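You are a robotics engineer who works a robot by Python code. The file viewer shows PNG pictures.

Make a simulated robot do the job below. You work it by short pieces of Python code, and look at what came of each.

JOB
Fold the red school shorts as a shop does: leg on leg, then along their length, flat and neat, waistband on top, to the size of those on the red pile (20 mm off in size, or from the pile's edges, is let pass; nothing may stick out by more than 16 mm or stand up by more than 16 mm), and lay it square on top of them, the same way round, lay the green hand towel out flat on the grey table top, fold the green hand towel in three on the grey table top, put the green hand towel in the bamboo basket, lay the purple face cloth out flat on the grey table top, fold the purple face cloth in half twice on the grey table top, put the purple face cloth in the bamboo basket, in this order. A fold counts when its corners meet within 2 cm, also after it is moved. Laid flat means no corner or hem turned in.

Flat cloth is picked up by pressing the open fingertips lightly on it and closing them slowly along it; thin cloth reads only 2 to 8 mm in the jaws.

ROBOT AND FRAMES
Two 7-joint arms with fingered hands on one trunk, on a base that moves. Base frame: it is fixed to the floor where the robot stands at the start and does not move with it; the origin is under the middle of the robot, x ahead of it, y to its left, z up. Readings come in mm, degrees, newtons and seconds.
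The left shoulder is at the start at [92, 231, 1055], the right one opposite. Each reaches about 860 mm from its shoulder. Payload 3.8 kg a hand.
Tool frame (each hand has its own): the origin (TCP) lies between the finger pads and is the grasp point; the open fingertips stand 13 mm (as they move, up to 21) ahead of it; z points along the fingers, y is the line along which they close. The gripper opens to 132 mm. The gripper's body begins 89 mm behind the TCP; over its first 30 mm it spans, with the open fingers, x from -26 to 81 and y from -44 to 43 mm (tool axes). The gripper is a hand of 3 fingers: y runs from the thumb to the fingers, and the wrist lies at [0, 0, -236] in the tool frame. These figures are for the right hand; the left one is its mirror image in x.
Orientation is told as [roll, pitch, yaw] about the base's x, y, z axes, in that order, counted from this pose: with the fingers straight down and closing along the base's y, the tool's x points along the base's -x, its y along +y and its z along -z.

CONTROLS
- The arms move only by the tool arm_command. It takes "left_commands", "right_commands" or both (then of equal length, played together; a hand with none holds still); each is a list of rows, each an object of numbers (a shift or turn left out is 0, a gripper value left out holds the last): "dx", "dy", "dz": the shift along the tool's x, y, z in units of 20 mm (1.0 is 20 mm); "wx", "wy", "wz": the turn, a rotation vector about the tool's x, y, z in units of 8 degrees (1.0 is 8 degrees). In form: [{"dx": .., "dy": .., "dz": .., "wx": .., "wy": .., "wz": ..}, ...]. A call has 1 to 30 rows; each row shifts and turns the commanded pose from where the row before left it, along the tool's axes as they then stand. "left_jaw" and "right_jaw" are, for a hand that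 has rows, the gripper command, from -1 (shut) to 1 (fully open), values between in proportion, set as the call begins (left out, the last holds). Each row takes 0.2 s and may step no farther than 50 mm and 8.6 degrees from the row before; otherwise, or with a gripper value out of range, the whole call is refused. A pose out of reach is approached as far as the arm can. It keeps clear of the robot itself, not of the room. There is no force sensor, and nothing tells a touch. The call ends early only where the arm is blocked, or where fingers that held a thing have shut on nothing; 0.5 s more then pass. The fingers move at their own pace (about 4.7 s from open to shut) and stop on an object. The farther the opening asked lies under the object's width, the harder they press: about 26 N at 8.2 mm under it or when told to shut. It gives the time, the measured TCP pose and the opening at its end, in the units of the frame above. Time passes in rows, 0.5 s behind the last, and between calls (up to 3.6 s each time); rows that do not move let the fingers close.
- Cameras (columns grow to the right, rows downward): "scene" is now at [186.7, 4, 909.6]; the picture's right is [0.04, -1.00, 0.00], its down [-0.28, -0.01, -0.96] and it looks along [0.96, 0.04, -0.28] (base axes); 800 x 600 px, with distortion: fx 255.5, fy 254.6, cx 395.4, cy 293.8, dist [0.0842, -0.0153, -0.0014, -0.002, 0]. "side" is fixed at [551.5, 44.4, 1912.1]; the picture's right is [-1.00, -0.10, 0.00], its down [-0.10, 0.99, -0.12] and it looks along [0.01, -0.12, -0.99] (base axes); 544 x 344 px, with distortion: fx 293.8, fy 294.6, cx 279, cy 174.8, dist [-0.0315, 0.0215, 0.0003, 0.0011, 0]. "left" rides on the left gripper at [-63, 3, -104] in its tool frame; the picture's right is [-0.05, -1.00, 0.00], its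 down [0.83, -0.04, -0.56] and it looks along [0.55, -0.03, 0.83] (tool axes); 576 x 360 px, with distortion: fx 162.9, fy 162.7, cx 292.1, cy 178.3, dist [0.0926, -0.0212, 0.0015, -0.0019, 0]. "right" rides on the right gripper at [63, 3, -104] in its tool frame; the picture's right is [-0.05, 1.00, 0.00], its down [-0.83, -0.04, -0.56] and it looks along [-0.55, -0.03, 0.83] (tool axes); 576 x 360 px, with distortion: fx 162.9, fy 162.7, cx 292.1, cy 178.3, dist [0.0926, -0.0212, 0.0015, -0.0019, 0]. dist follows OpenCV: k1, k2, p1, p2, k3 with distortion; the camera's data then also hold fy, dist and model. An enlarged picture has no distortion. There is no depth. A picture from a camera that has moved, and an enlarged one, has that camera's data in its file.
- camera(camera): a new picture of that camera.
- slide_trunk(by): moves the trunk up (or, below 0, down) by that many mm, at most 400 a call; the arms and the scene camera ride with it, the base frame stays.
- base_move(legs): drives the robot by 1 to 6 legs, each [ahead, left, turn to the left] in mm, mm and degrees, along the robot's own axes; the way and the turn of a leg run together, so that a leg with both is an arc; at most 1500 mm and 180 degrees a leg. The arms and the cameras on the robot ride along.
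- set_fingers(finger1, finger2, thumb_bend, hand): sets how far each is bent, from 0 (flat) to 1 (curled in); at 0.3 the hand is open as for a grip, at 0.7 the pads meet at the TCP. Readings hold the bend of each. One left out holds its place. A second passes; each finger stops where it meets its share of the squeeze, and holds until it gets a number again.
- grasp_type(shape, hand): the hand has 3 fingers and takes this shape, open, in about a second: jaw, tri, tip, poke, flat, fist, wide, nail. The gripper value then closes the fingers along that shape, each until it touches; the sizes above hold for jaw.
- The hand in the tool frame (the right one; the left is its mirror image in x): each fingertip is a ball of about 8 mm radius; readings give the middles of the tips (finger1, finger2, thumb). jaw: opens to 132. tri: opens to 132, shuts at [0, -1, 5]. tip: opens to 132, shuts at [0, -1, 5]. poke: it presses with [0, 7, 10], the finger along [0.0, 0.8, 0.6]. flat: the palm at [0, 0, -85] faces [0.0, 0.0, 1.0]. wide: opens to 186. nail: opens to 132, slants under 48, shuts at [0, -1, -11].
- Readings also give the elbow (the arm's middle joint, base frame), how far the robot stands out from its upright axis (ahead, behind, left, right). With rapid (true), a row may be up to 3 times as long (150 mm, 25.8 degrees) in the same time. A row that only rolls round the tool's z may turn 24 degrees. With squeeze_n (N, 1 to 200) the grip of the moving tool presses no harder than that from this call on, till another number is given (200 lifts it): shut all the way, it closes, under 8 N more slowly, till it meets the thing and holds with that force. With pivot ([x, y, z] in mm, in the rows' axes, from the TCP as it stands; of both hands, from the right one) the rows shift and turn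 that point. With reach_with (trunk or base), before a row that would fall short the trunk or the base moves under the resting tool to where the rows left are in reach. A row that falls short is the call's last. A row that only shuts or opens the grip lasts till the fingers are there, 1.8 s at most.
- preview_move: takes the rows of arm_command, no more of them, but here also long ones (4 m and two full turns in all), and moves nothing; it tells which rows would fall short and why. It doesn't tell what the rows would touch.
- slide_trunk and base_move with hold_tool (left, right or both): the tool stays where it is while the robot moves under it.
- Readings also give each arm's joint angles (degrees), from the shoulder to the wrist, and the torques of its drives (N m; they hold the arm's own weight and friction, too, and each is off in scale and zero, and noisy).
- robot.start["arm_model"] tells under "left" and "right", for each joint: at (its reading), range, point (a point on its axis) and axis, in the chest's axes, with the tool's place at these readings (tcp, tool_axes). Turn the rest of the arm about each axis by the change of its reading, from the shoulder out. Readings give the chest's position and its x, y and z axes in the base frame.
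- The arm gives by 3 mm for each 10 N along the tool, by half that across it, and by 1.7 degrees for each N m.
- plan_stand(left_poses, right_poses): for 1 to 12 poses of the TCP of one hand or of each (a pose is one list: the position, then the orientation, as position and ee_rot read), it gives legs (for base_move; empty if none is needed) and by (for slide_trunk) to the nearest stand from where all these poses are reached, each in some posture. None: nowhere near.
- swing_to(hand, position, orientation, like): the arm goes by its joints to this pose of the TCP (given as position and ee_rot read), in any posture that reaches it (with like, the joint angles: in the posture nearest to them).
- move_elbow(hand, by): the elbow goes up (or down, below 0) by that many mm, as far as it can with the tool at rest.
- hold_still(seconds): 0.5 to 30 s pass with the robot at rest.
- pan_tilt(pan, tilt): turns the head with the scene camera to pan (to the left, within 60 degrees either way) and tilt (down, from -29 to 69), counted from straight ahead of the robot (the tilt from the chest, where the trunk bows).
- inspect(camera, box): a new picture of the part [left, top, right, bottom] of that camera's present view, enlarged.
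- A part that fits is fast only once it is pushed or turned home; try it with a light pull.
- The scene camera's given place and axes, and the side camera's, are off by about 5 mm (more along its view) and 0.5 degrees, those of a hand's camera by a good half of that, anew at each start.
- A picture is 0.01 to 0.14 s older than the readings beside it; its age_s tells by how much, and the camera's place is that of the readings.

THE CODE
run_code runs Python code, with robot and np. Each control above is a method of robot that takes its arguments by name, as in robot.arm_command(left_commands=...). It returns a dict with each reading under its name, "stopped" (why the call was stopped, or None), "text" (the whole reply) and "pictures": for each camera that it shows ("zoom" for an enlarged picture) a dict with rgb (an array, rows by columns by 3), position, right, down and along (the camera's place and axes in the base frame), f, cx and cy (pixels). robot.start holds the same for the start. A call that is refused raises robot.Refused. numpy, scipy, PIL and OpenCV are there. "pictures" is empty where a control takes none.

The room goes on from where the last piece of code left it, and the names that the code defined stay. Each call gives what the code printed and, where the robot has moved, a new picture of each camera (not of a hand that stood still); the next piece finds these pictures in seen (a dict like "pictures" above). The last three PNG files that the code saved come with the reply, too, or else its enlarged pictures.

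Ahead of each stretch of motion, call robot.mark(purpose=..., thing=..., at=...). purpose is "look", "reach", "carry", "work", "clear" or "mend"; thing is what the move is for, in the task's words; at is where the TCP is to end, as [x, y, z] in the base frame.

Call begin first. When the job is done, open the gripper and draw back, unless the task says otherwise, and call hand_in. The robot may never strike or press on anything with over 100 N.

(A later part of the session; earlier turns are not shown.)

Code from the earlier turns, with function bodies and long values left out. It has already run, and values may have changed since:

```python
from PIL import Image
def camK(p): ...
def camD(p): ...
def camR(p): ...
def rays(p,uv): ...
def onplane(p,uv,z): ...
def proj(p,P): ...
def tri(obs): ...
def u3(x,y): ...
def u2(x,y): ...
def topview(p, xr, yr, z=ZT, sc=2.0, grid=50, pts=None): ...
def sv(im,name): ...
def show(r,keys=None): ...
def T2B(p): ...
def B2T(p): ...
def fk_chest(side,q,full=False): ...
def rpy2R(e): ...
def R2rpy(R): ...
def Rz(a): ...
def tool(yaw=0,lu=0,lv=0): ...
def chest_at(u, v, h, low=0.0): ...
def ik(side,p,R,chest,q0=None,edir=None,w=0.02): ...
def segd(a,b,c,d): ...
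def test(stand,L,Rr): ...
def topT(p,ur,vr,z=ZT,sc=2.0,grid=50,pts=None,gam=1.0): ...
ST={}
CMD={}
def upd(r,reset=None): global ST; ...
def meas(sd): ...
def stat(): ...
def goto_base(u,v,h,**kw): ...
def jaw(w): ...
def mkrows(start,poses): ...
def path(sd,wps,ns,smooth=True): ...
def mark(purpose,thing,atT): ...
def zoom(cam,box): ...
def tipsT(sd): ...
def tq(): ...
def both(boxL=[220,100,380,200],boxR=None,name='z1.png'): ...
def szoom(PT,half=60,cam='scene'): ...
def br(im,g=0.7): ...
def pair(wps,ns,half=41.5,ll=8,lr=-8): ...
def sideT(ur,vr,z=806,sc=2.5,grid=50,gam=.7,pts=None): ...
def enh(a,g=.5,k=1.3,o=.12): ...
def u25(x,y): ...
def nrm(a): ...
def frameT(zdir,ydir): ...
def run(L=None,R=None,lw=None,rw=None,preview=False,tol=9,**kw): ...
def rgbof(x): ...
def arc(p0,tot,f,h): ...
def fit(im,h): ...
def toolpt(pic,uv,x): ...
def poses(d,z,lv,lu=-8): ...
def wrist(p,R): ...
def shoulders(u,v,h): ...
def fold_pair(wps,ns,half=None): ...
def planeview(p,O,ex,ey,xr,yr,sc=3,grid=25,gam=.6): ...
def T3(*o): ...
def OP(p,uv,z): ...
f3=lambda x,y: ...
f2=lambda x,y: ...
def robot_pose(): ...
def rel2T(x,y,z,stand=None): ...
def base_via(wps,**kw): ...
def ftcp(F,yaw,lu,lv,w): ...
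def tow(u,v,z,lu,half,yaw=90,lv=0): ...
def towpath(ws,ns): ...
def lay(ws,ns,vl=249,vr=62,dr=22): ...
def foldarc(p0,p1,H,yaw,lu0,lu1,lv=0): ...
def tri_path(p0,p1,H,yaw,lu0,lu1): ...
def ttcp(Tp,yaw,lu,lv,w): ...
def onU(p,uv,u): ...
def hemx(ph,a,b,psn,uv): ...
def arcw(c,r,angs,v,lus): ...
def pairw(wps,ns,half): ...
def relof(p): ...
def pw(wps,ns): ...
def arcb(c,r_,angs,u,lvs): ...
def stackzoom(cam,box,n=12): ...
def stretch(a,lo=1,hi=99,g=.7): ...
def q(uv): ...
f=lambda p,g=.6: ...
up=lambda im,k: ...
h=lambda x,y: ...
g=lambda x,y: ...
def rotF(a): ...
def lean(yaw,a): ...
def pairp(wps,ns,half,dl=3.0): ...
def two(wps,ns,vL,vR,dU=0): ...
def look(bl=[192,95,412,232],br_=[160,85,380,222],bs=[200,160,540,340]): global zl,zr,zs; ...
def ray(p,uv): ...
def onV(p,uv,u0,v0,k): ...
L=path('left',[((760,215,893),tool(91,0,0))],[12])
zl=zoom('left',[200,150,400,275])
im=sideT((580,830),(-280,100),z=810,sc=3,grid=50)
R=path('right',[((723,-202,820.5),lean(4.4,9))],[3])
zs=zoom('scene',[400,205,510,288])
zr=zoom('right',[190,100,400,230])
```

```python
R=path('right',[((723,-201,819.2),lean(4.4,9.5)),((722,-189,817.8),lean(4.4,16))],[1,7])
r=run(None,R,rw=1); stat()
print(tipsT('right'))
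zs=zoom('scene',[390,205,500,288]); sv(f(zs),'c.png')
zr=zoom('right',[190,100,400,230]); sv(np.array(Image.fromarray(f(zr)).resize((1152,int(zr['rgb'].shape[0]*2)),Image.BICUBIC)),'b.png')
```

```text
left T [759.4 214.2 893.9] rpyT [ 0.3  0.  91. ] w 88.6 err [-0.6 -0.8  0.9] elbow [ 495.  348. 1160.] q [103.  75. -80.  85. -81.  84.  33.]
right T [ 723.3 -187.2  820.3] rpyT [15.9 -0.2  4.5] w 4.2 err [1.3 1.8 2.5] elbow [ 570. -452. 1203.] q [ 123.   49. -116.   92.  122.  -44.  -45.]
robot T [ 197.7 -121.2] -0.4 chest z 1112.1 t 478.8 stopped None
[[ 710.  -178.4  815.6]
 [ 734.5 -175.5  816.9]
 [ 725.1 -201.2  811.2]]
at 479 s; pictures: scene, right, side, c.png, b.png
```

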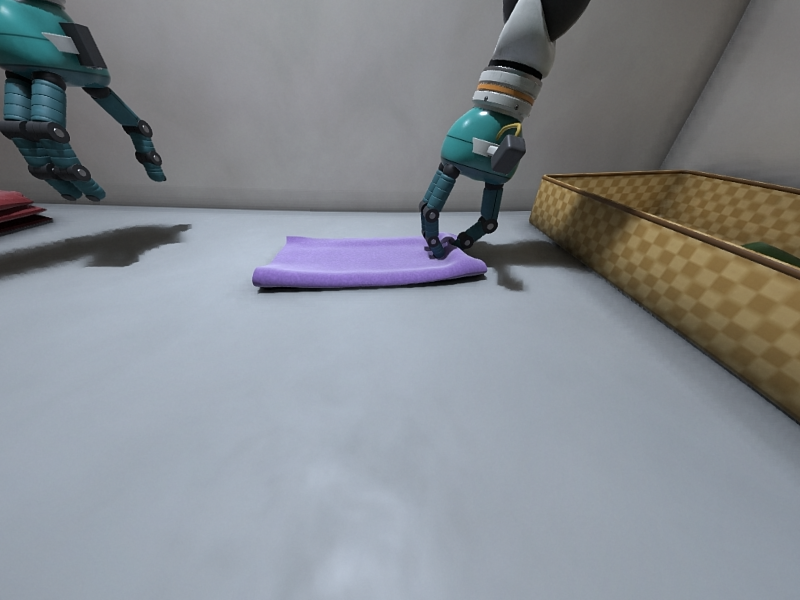

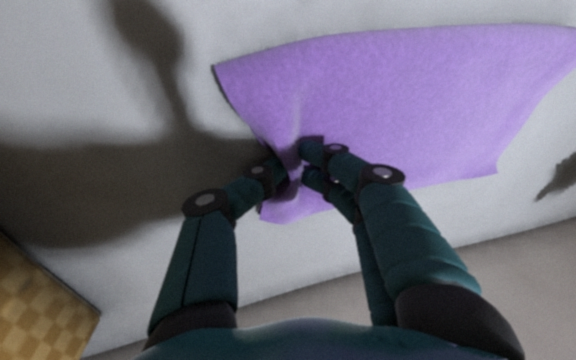

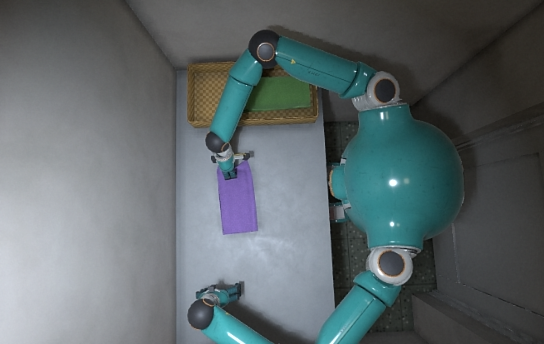

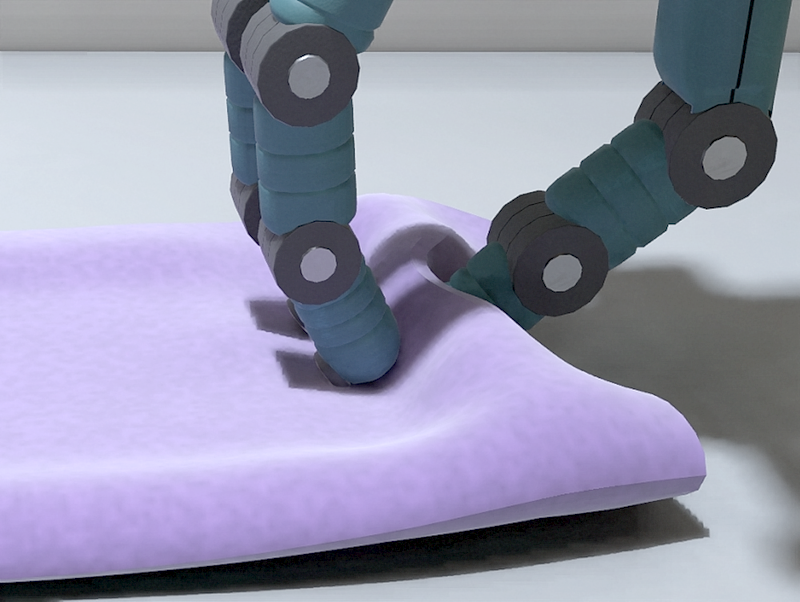

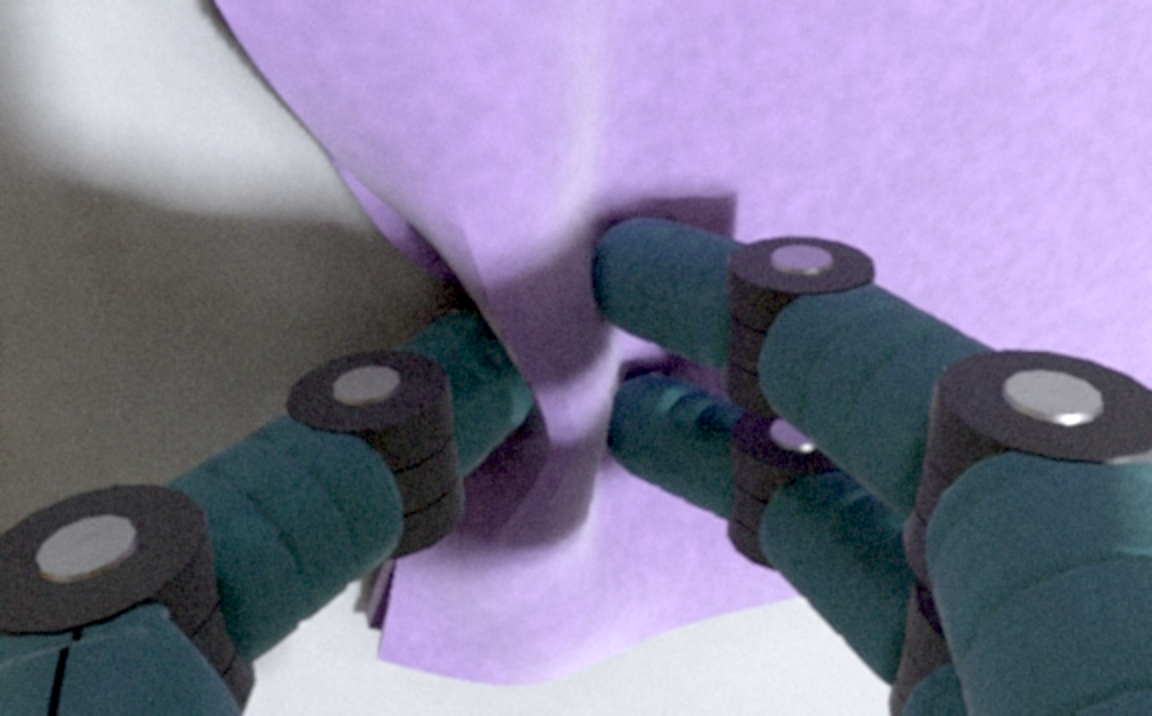

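```python
mark('work','purple face cloth',(706,10,842))
R=path('right',[((722,-187,828),lean(4.4,15)),((721,-174,862),lean(4.4,10))],[2,4])
r=run(None,R); stat()
print(tipsT('right'))
zs=zoom('scene',[370,170,510,290]); sv(f(zs),'c.png')
zr=zoom('right',[190,100,400,230]); sv(np.array(Image.fromarray(f(zr)).resize((1152,int(zr['rgb'].shape[0]*2)),Image.BICUBIC)),'b.png')
```

```text
left T [760.6 214.3 893. ] rpyT [ 0.4  0.  91. ] w 88.6 err [ 0.6 -0.7  0. ] elbow [ 496.  347. 1159.] q [103.  75. -80.  84. -81.  84.  33.]
right T [ 721.6 -173.   860.9] rpyT [9.9 0.1 4.6] w 2.8 err [ 0.6  1.  -1.1] elbow [ 567. -423. 1236.] q [ 131.   45. -117.   91.  123.  -51.  -40.]
robot T [ 197.7 -121.2] -0.4 chest z 1111.6 t 480.6 stopped None
[[ 708.7 -167.1  855.9]
 [ 732.6 -164.7  856.6]
 [ 722.8 -187.2  854.8]]
at 481 s; pictures: scene, right, side, c.png, b.png
```

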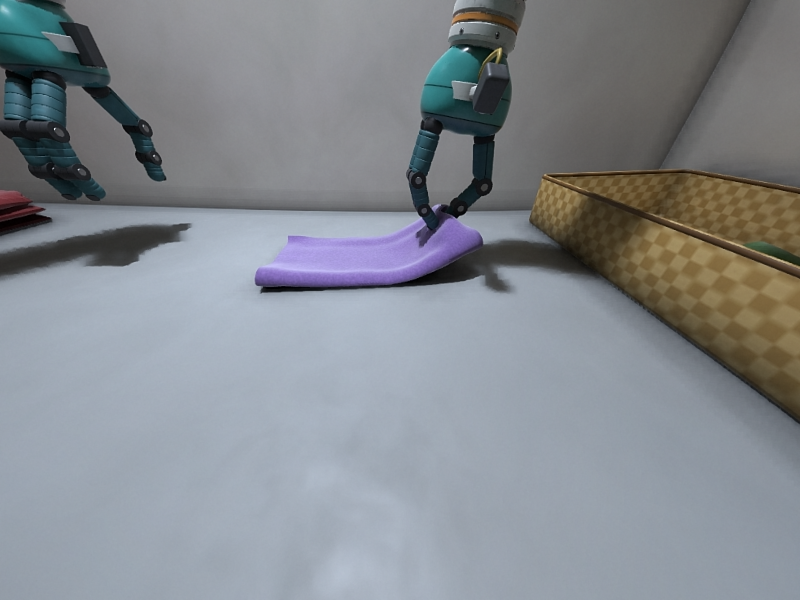

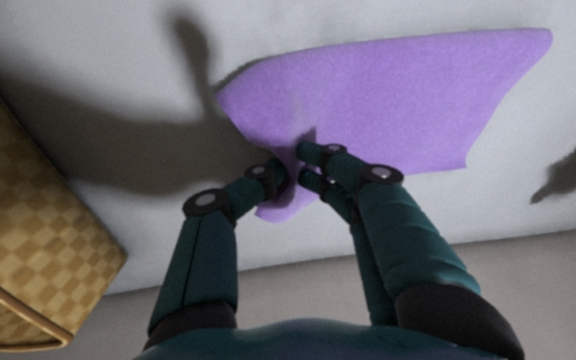

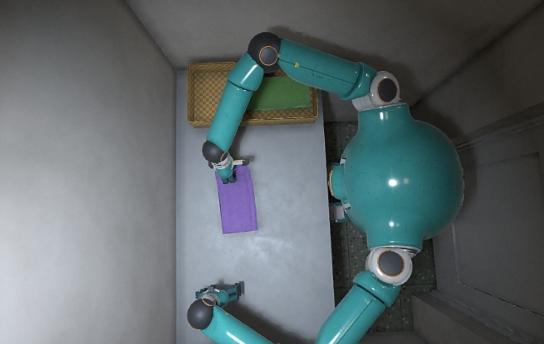

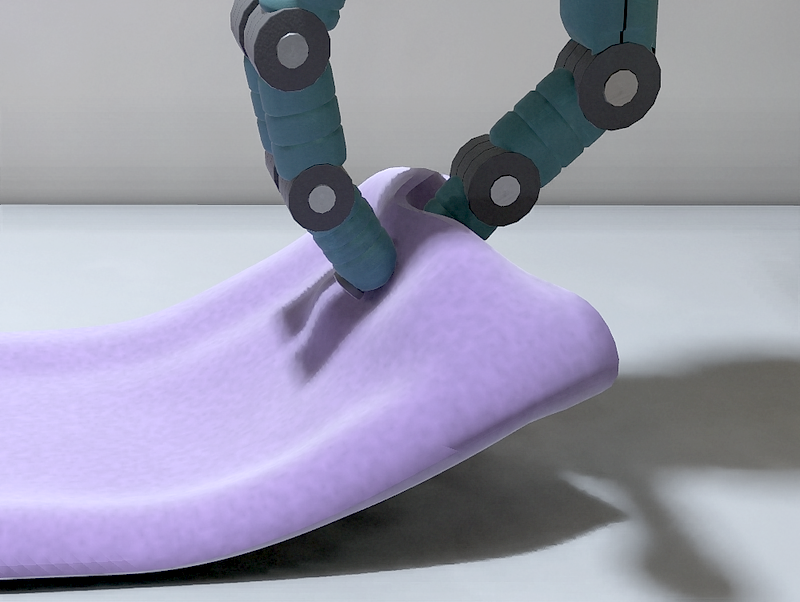

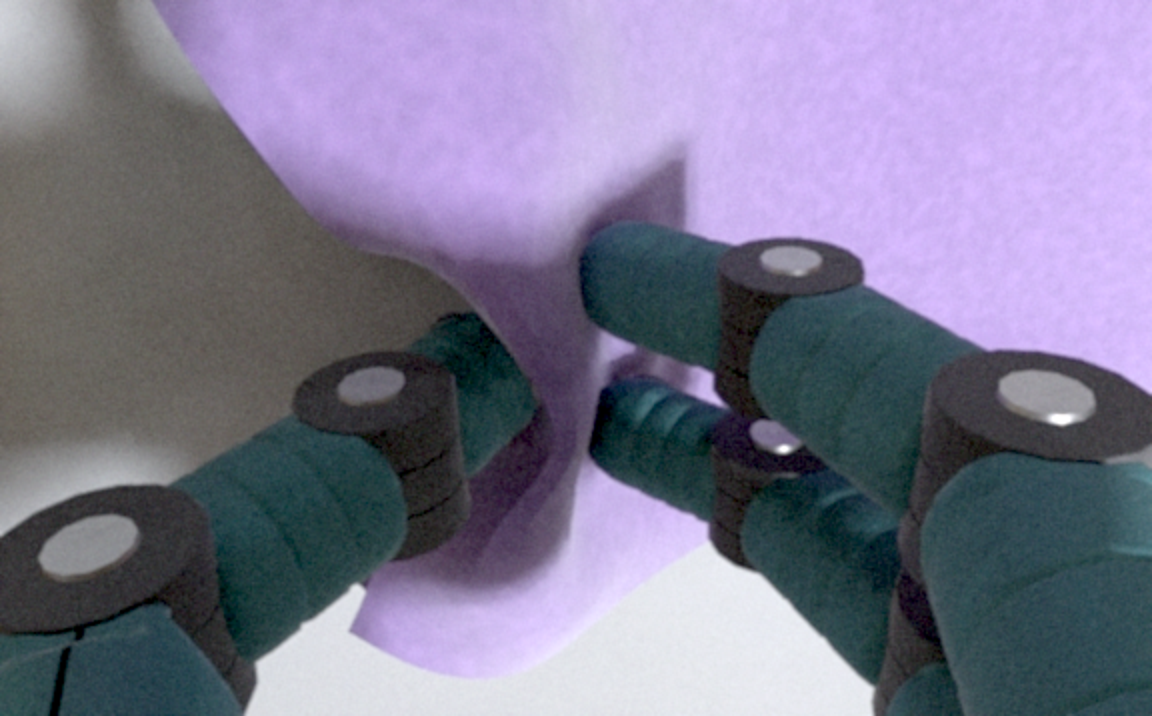

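```python
R=path('right',[((718,-140,900),lean(4.4,4)),((714,-88,916),lean(4.4,-4))],[4,4])
r=run(None,R); stat()
zs=zoom('scene',[240,130,480,310]); sv(f(zs),'c.png')
zl=zoom('left',[190,205,340,300]); sv(np.array(Image.fromarray(f(zl)).resize((1152,int(zl['rgb'].shape[0]*2)),Image.BICUBIC)),'b.png')
im=sideT((580,830),(-280,100),z=810,sc=3,grid=50); sv(im,'a.png')
```

```text
left T [760.6 214.4 893.6] rpyT [ 0.4  0.  91. ] w 88.6 err [ 0.6 -0.6  0.6] elbow [ 496.  347. 1159.] q [103.  75. -80.  85. -81.  84.  33.]
right T [714.4 -86.9 914.8] rpyT [-4.   0.1  4.5] w 2.6 err [ 0.4  1.1 -1.2] elbow [ 562. -304. 1259.] q [ 139.   26. -115.   76.  127.  -69.  -32.]
robot T [ 197.8 -121.2] -0.4 chest z 1110.8 t 482.8 stopped None
at 483 s; pictures: scene, right, side, c.png, b.png, a.png
```

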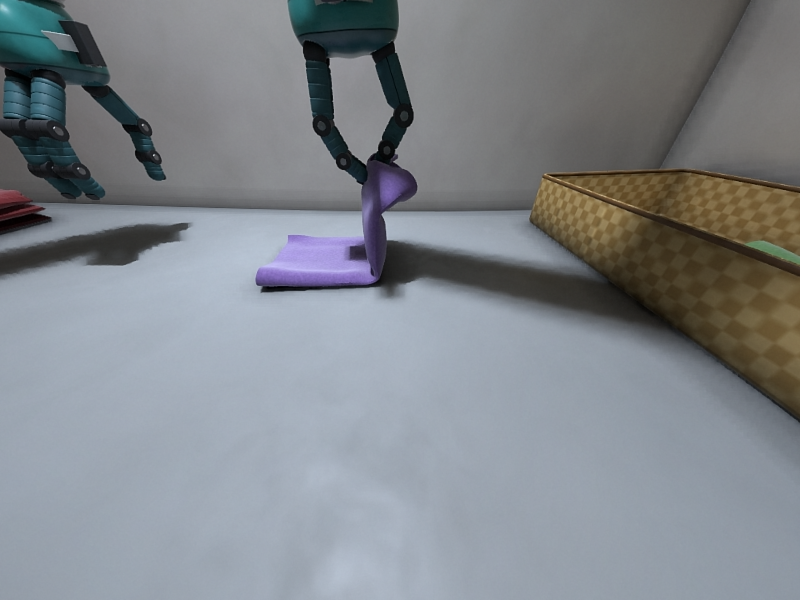

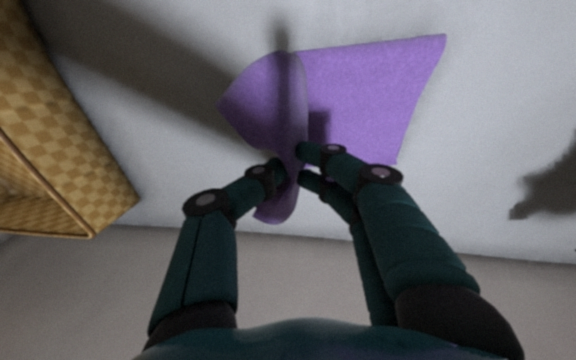

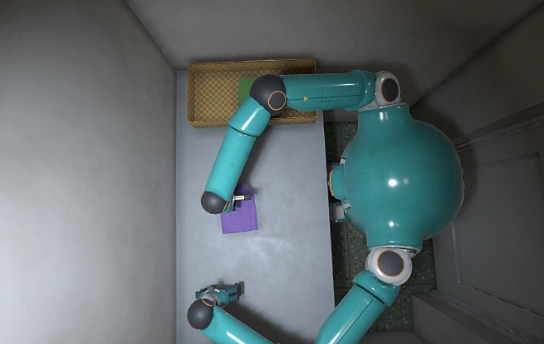

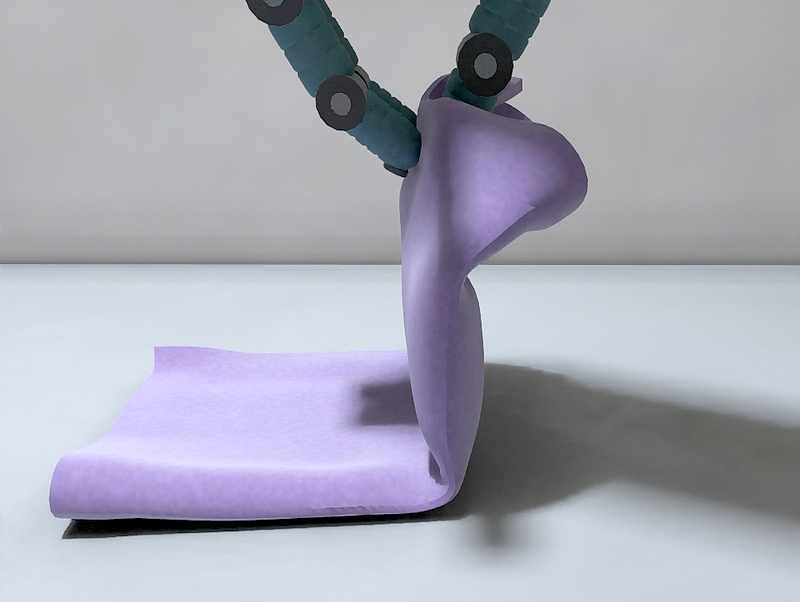

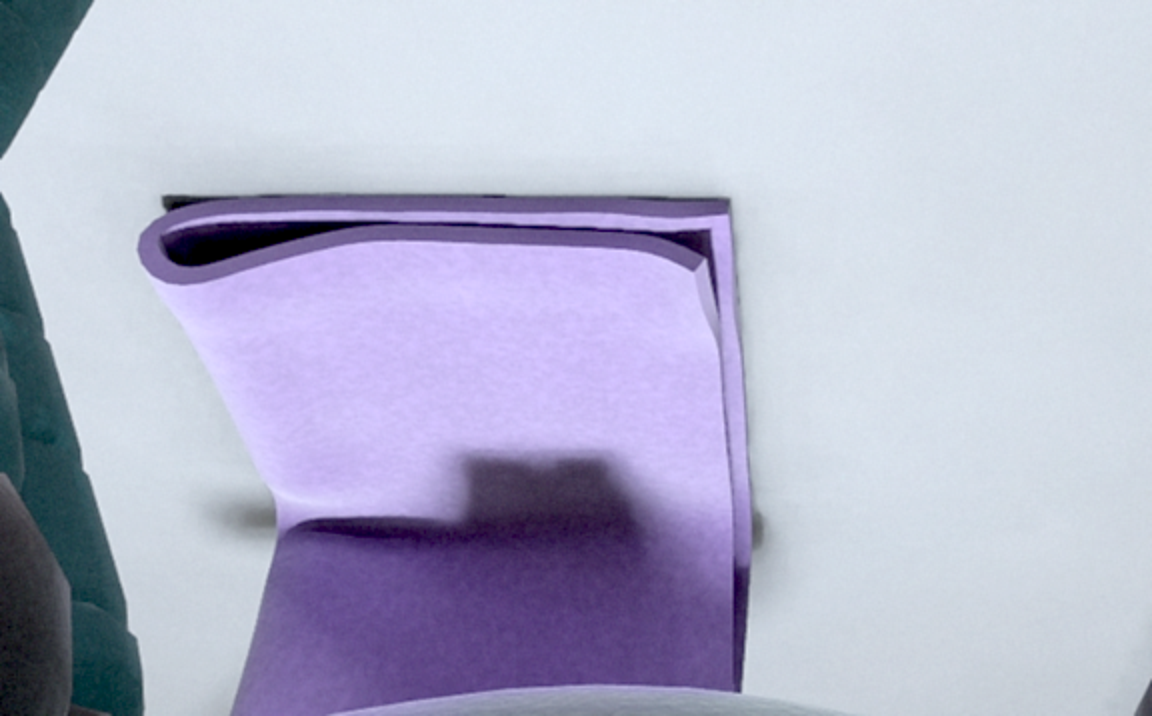

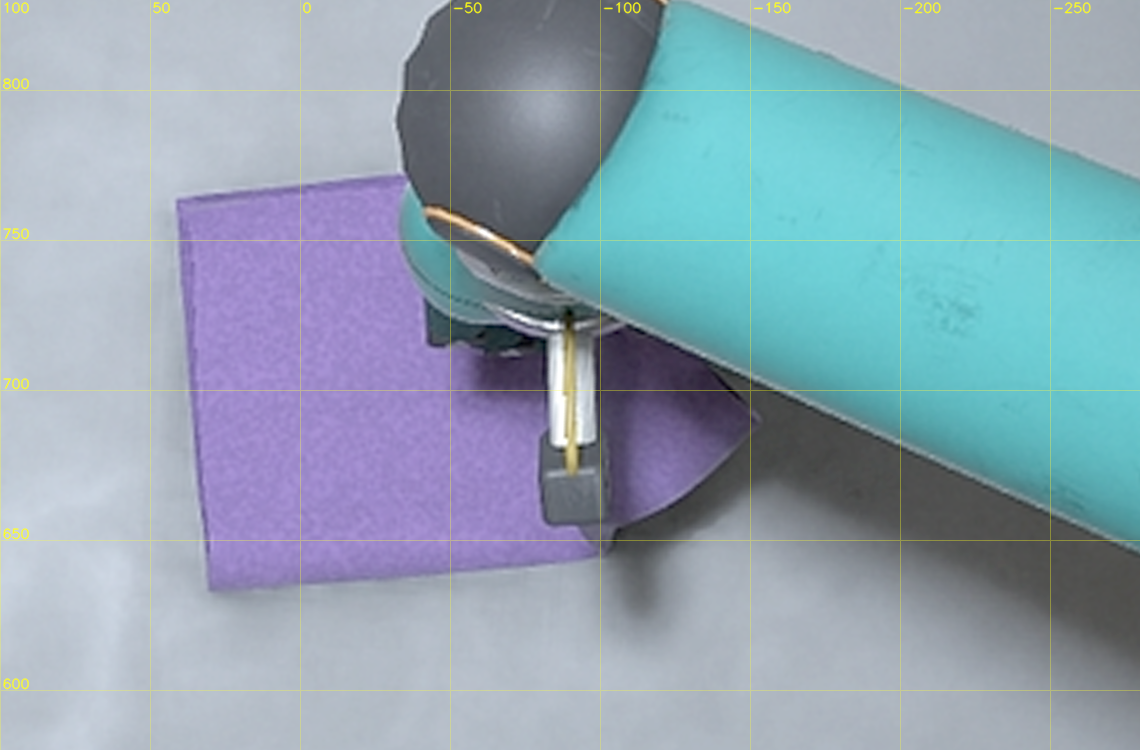

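```python
R=path('right',[((711.5,-45,898),lean(4.4,-11)),((709.5,-15,868),lean(4.4,-16))],[4,4])
r=run(None,R); stat()
def look2():
    global zs,zl,zr
    zs=zoom('scene',[220,170,420,320]); sv(f(zs),'c.png')
    zl=zoom('left',[190,205,340,300]); zr=zoom('right',[140,20,460,240])
    a=np.array(Image.fromarray(f(zl)).resize((864,int(zl['rgb'].shape[0]*1.5)),Image.BICUBIC)); b=np.array(Image.fromarray(f(zr)).resize((864,int(zr['rgb'].shape[0]*1.5)),Image.BICUBIC))
    sv(np.vstack([a,b]),'b.png')
    im=sideT((600,810),(-160,90),z=815,sc=3.5,grid=50); sv(im,'a.png')
look2()
```

```text
left T [760.6 214.4 893.6] rpyT [ 0.3  0.  91. ] w 88.6 err [ 0.6 -0.6  0.6] elbow [ 496.  347. 1159.] q [103.  75. -80.  85. -81.  84.  33.]
right T [711.  -14.4 867.1] rpyT [-15.7   0.    4.4] w 2.5 err [ 1.5  0.6 -0.9] elbow [ 542. -185. 1181.] q [ 133.    1. -116.   46.  126.  -82.  -33.]
robot T [ 197.8 -121.2] -0.4 chest z 1111.5 t 485.2 stopped None
at 485 s; pictures: scene, right, side, c.png, b.png, a.png
```

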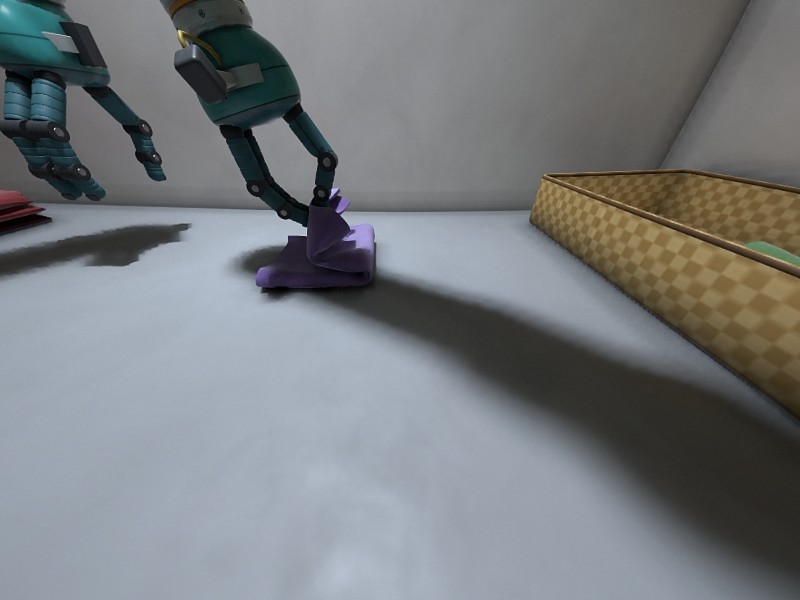

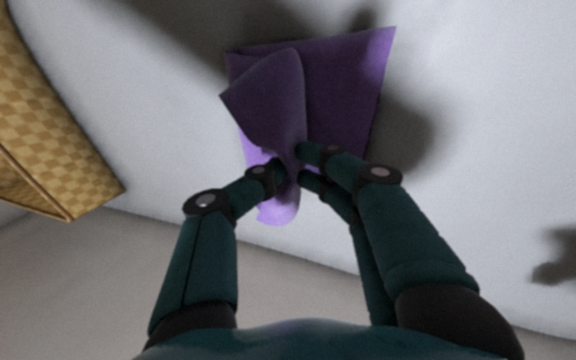

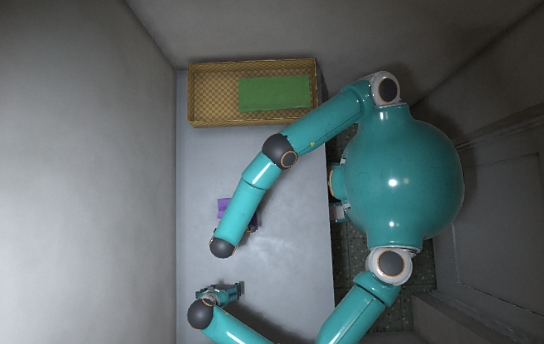

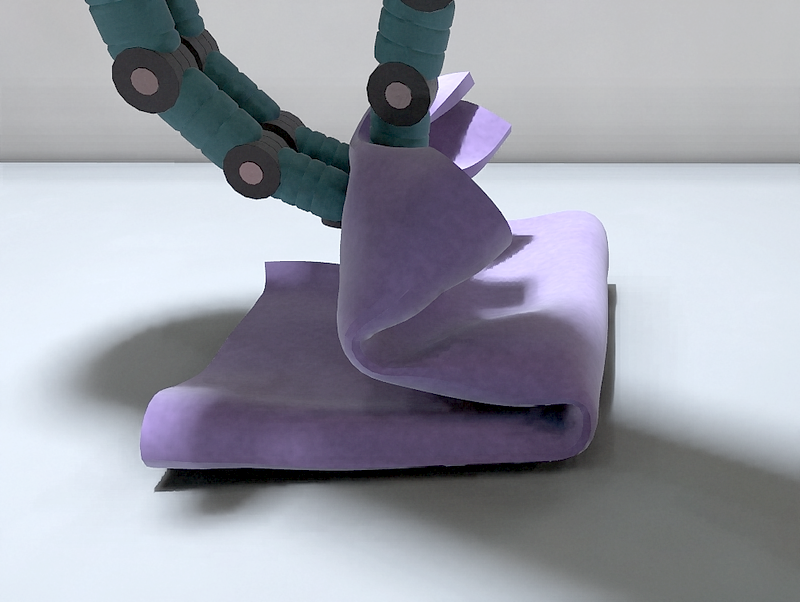

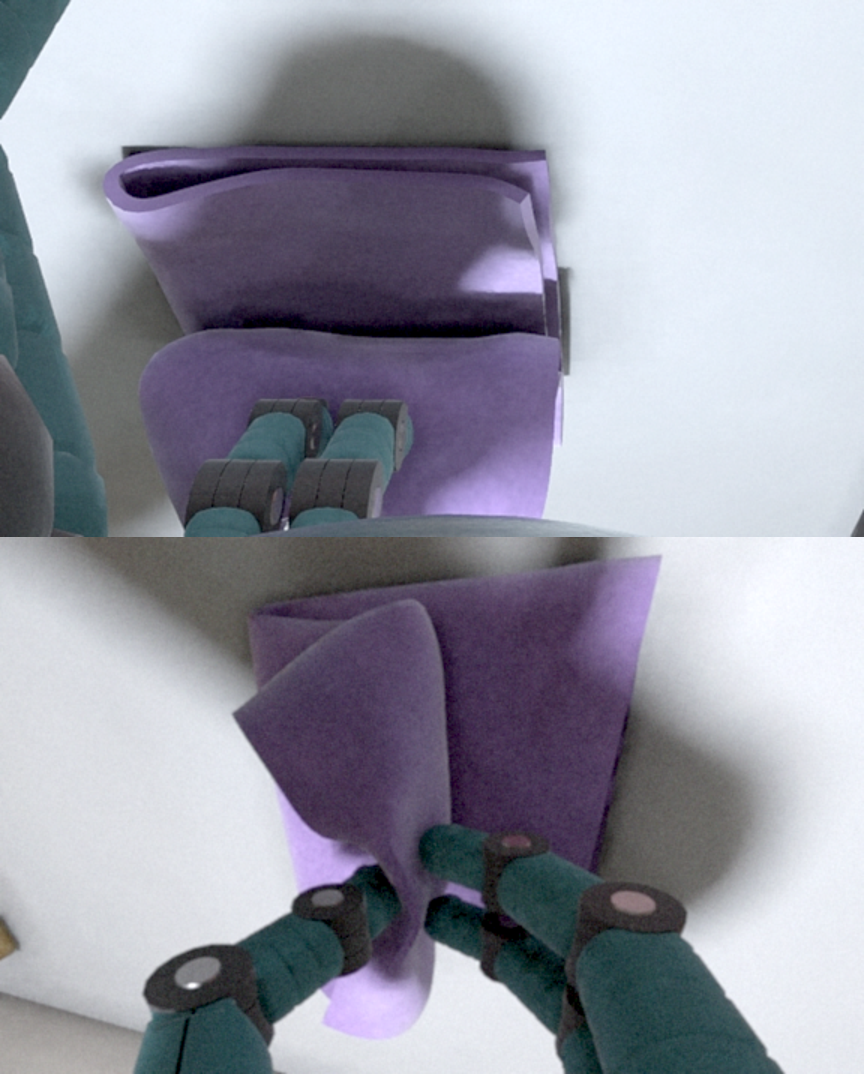

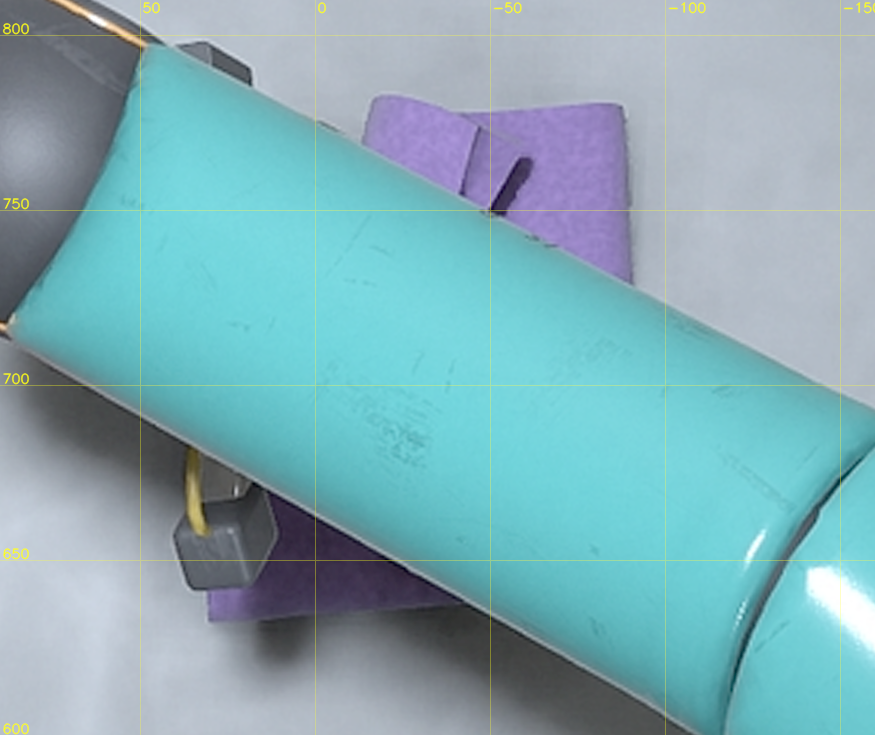

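```python
pos=lambda p,R: list(T2B(p))+list(np.zeros(3))
print([k for k in ST.keys()])
```

```text
['stopped', 'time_s', 'left_position', 'left_ee_rot', 'left_width', 'left_shape', 'left_bend', 'left_fingertips', 'left_joint angles', 'left_joint torques', 'left_elbow', 'right_position', 'right_ee_rot', 'right_width', 'right_shape', 'right_bend', 'right_fingertips', 'right_joint angles', 'right_joint torques', 'right_elbow', 'trunk travel left (down, up)', 'robot x, y, heading', 'stands out', 'chest position', 'chest axes', 'head pan, tilt', "left joints allow a turn about the tool's z of", "right joints allow a turn about the tool's z of", 'right hand out of reach, approached as far as the arm can']
at 485 s; pictures: none, as the robot has not moved
```

```python
print(ST['trunk travel left (down, up)'],ST['stands out'],ST['chest position'],ST['chest axes'])
for st in [(225,-25,0),(225,-60,0),(225,-100,12),(225,-60,10)]:
    print(st)
    test(st,((788,310,893),tool(91,0,0)),((708,10,850),lean(4.4,-42)))
    test(st,((788,310,893),tool(91,0,0)),((845,-480,940),tool(90,-10,0)))
    test(st,((788,310,893),tool(91,0,0)),((740,-480,840),tool(90,-30,0)))
```

```text
[-410.0, 72.0] [640.0, 280.0, 540.0, 320.0] [240.7, -87.0, 1111.5] [[0.9159, 0.1245, -0.3816], [-0.1347, 0.9909, 0.0001], [0.3782, 0.0514, 0.9243]]
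(225, -25, 0)
  left err 0.1 [ 103.   60. -114.   71.  -63.   63.   23.] elbow [ 526.  389. 1251.] wrist [ 788.  310. 1129.] headdist 489
  right err 5.5 [  96.  -20.  -97.   12.   77. -103.  -43.] elbow [ 486.  -42. 1108.] wrist [ 690.  162. 1029.] headdist 159
  armdist 177
  left err 0.1 [ 103.   60. -114.   71.  -63.   63.   23.] elbow [ 526.  389. 1251.] wrist [ 788.  310. 1129.] headdist 489
  right err 7.3 [  82.   65.  -70.   54.   91.  -76. -172.] elbow [ 499. -477. 1189.] wrist [ 797. -473. 1172.] headdist 495
  armdist 473
  left err 0.1 [ 103.   60. -114.   71.  -63.   63.   23.] elbow [ 526.  389. 1251.] wrist [ 788.  310. 1129.] headdist 489
  right err 0.0 [ 102.   84. -133.   98.   66.  -17. -123.] elbow [ 422. -529. 1262.] wrist [ 622. -480. 1045.] headdist 522
  armdist 471
(225, -60, 0)
  left err 0.1 [ 102.   62. -115.   68.  -62.   64.   18.] elbow [ 519.  365. 1249.] wrist [ 788.  310. 1129.] headdist 495
  right err 21.3 [  97.  -23.  -93.   11.   73. -102.  -42.] elbow [ 476.  -65. 1111.] wrist [ 673.  147. 1037.] headdist 149
  armdist 200
  left err 0.1 [ 102.   62. -115.   68.  -62.   64.   18.] elbow [ 519.  365. 1249.] wrist [ 788.  310. 1129.] headdist 495
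  right err 0.2 [  97.   64. -102.   56.  112.  -65. -172.] elbow [ 512. -491. 1237.] wrist [ 804. -480. 1173.] headdist 494
  armdist 472
  left err 0.1 [ 102.   62. -115.   68.  -62.   64.   18.] elbow [ 519.  365. 1249.] wrist [ 788.  310. 1129.] headdist 495
  right err 0.0 [ 102.   82. -131.  103.   56.  -21. -111.] elbow [ 431. -559. 1261.] wrist [ 622. -480. 1045.] headdist 503
  armdist 471
(225, -100, 12)
  left err 0.3 [  98.   40. -108.   38.  -59.   73.    2.] elbow [ 498.  288. 1201.] wrist [ 788.  310. 1129.] headdist 422
  right err 14.8 [  95.  -16.  -93.   11.   77. -105.  -37.] elbow [ 503.  -76. 1110.] wrist [ 682.  152. 1034.] headdist 178
  armdist 190
  left err 0.3 [  98.   40. -108.   38.  -59.   73.    2.] elbow [ 498.  288. 1201.] wrist [ 788.  310. 1129.] headdist 422
  right err 0.1 [ 113.   80. -130.   77.  119.  -53. -163.] elbow [ 535. -526. 1295.] wrist [ 804. -480. 1173.] headdist 539
  armdist 471
  left err 0.3 [  98.   40. -108.   38.  -59.   73.    2.] elbow [ 498.  288. 1201.] wrist [ 788.  310. 1129.] headdist 422
  right err 0.0 [ 112.   95. -147.  115.   35.  -25.  -88.] elbow [ 471. -586. 1280.] wrist [ 622. -480. 1045.] headdist 498
  armdist 471
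(225, -60, 10)
  left err 0.2 [ 100.   43. -109.   50.  -60.   70.   11.] elbow [ 503.  333. 1218.] wrist [ 788.  310. 1129.] headdist 436
  right err 0.9 [  97.  -12. -107.   19.   92. -104.  -35.] elbow [ 522.  -60. 1116.] wrist [ 695.  167. 1026.] headdist 198
  armdist 171
  left err 0.2 [ 100.   43. -109.   50.  -60.   70.   11.] elbow [ 503.  333. 1218.] wrist [ 788.  310. 1129.] headdist 436
  right err 0.1 [ 109.   79. -128.   70.  123.  -55. -171.] elbow [ 527. -494. 1285.] wrist [ 804. -480. 1173.] headdist 535
  armdist 471
  left err 0.2 [ 100.   43. -109.   50.  -60.   70.   11.] elbow [ 503.  333. 1218.] wrist [ 788.  310. 1129.] headdist 436
  right err 0.0 [ 111.   95. -147.  109.   42.  -20.  -98.] elbow [ 451. -556. 1278.] wrist [ 622. -480. 1045.] headdist 522
  armdist 471
at 485 s; pictures: none, as the robot has not moved
```

```python
keep=CMD['right']
r=goto_base(222,5,0,hold_tool='right'); print(r['text'][:200]); stat()
```

```text
time_s: 488.7
left_position: [724.6, 450.8, 893.8]
left_ee_rot: [0.3, 0.0, 99.6]
left_width: 88.6
left_shape: jaw
left_bend: [0.43, 0.43, 0.44]
left_fingertips: [[-11.8, 53.7, 5.2], [11.7, 53.0, 5.3],
left T [780.3 345.6 893.8] rpyT [ 0.3  0.  91.6] w 88.6 err [0. 0. 0.] elbow [ 514.  476. 1160.] q [104.  76. -81.  85. -81.  84.  33.]
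right T [710.7 -13.6 867.6] rpyT [-16.    0.1   4.5] w 2.5 err [0. 0. 0.] elbow [ 585. -166. 1261.] q [ 141.   24. -123.   85.  123.  -67.  -24.]
robot T [223.6   2. ] 0.4 chest z 1110.0 t 488.7 stopped None
at 489 s; pictures: scene, left, side
```

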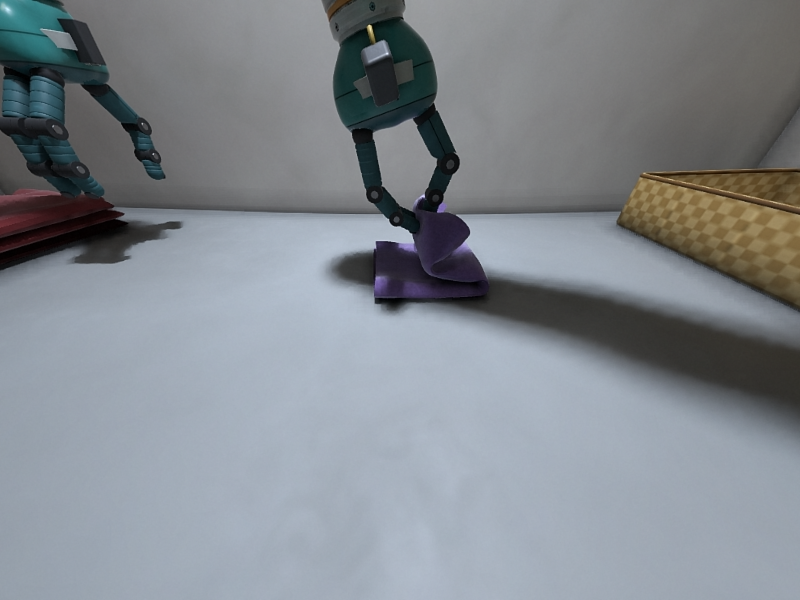

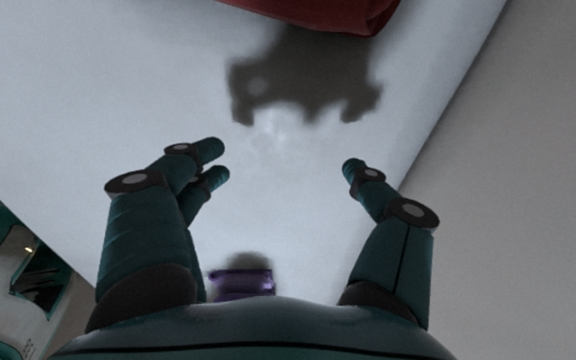

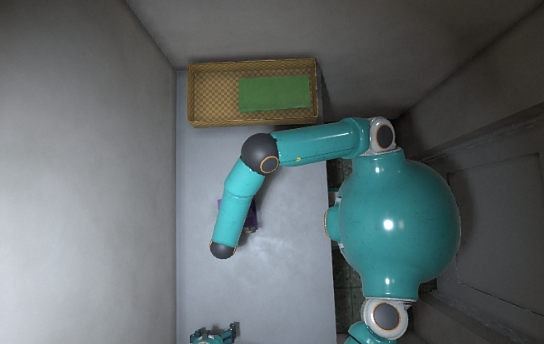

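```python
R=path('right',[((708.5,2,857),lean(4.4,-41))],[6])
r=run(None,R); stat()
def look2():
    global zs,zl,zr
    zs=zoom('scene',[335,180,535,330]); sv(f(zs),'c.png')
    zl=zoom('left',[195,250,295,312]); zr=zoom('right',[140,20,460,240])
    a=np.array(Image.fromarray(f(zl)).resize((864,int(zl['rgb'].shape[0]*1.5)),Image.BICUBIC)); b=np.array(Image.fromarray(f(zr)).resize((864,int(zr['rgb'].shape[0]*1.5)),Image.BICUBIC))
    sv(np.vstack([a,b]),'b.png')
    im=sideT((600,810),(-160,90),z=815,sc=3.5,grid=50); sv(im,'a.png')
look2()
```

```text
left T [780.4 345.8 893.7] rpyT [ 0.3  0.  91.6] w 88.6 err [ 0.1  0.2 -0.1] elbow [ 514.  476. 1160.] q [104.  76. -81.  85. -81.  84.  33.]
right T [707.7   2.8 856.5] rpyT [-40.8  -0.1   4.5] w 2.2 err [-0.8  0.8 -0.5] elbow [ 569.  -64. 1193.] q [ 136.    3. -126.   63.  121.  -90.  -24.]
robot T [223.5   2.2] 0.4 chest z 1109.7 t 490.4 stopped None
at 491 s; pictures: scene, right, side, c.png, b.png, a.png
```

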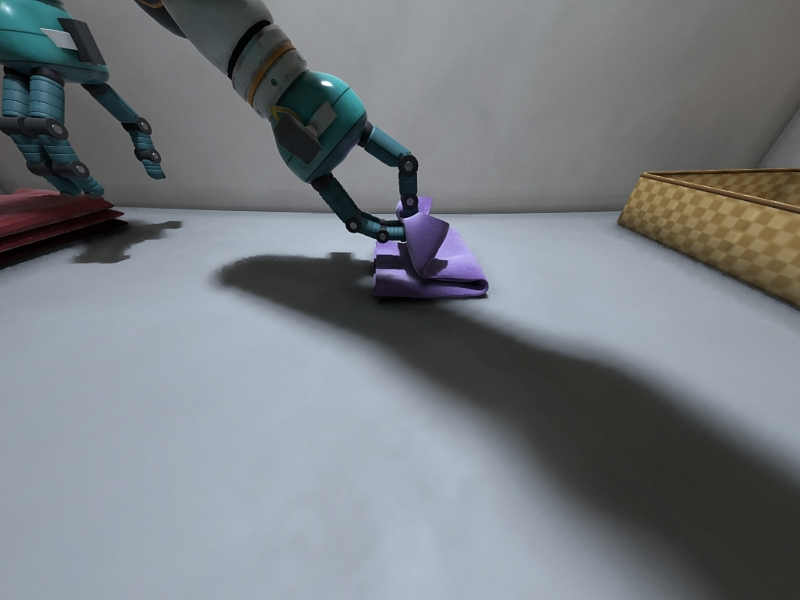

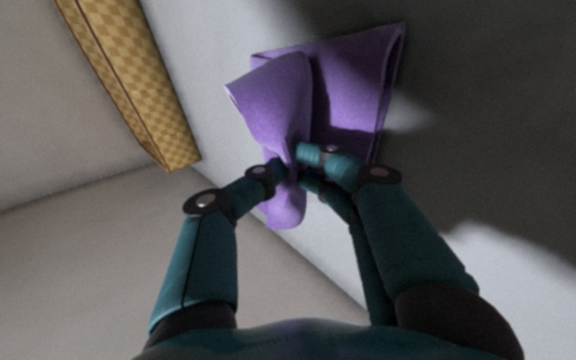

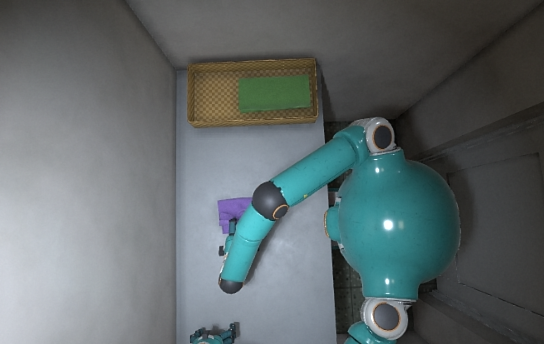

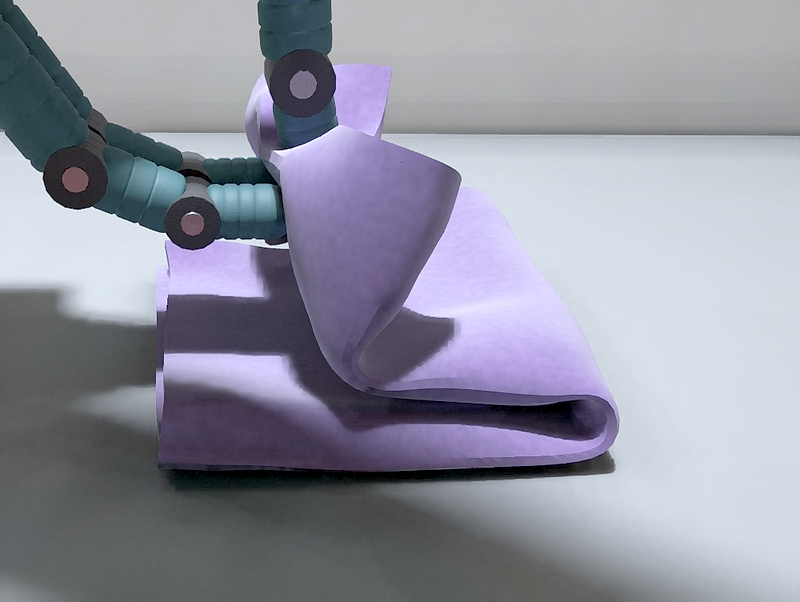

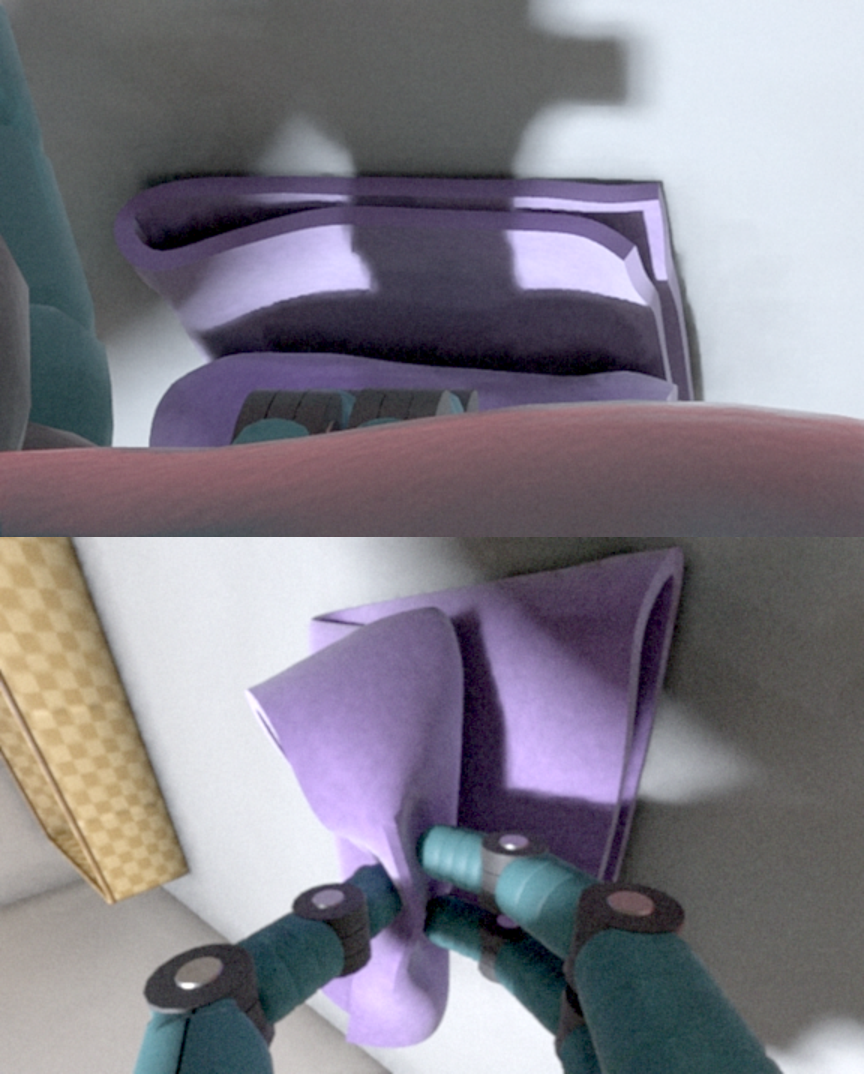

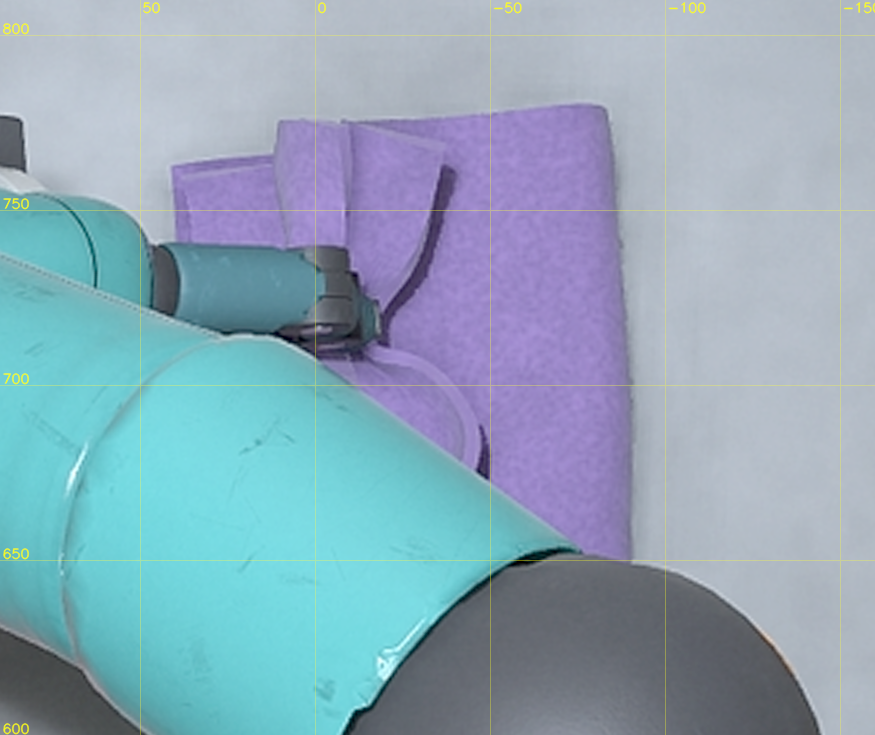

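```python
R=path('right',[((707.5,-1,843),lean(4.4,-44))],[3])
r=run(None,R); stat(); print(tipsT('right'))
look2()
```

```text
left T [780.5 345.6 893.5] rpyT [ 0.4  0.  91.6] w 88.6 err [ 0.2  0.1 -0.3] elbow [ 514.  476. 1160.] q [104.  76. -81.  85. -81.  84.  33.]
right T [707.8  -0.9 842.9] rpyT [-43.7   0.1   4.3] w 2.2 err [ 0.3  0.1 -0.1] elbow [ 568.  -55. 1174.] q [ 133.    0. -127.   59.  120.  -92.  -24.]
robot T [223.6   2.2] 0.4 chest z 1109.6 t 491.7 stopped None
[[695.1  -2.5 835.4]
 [719.5  -0.1 835.6]
 [708.8 -14.3 850.7]]
at 492 s; pictures: scene, right, side, c.png, b.png, a.png
```

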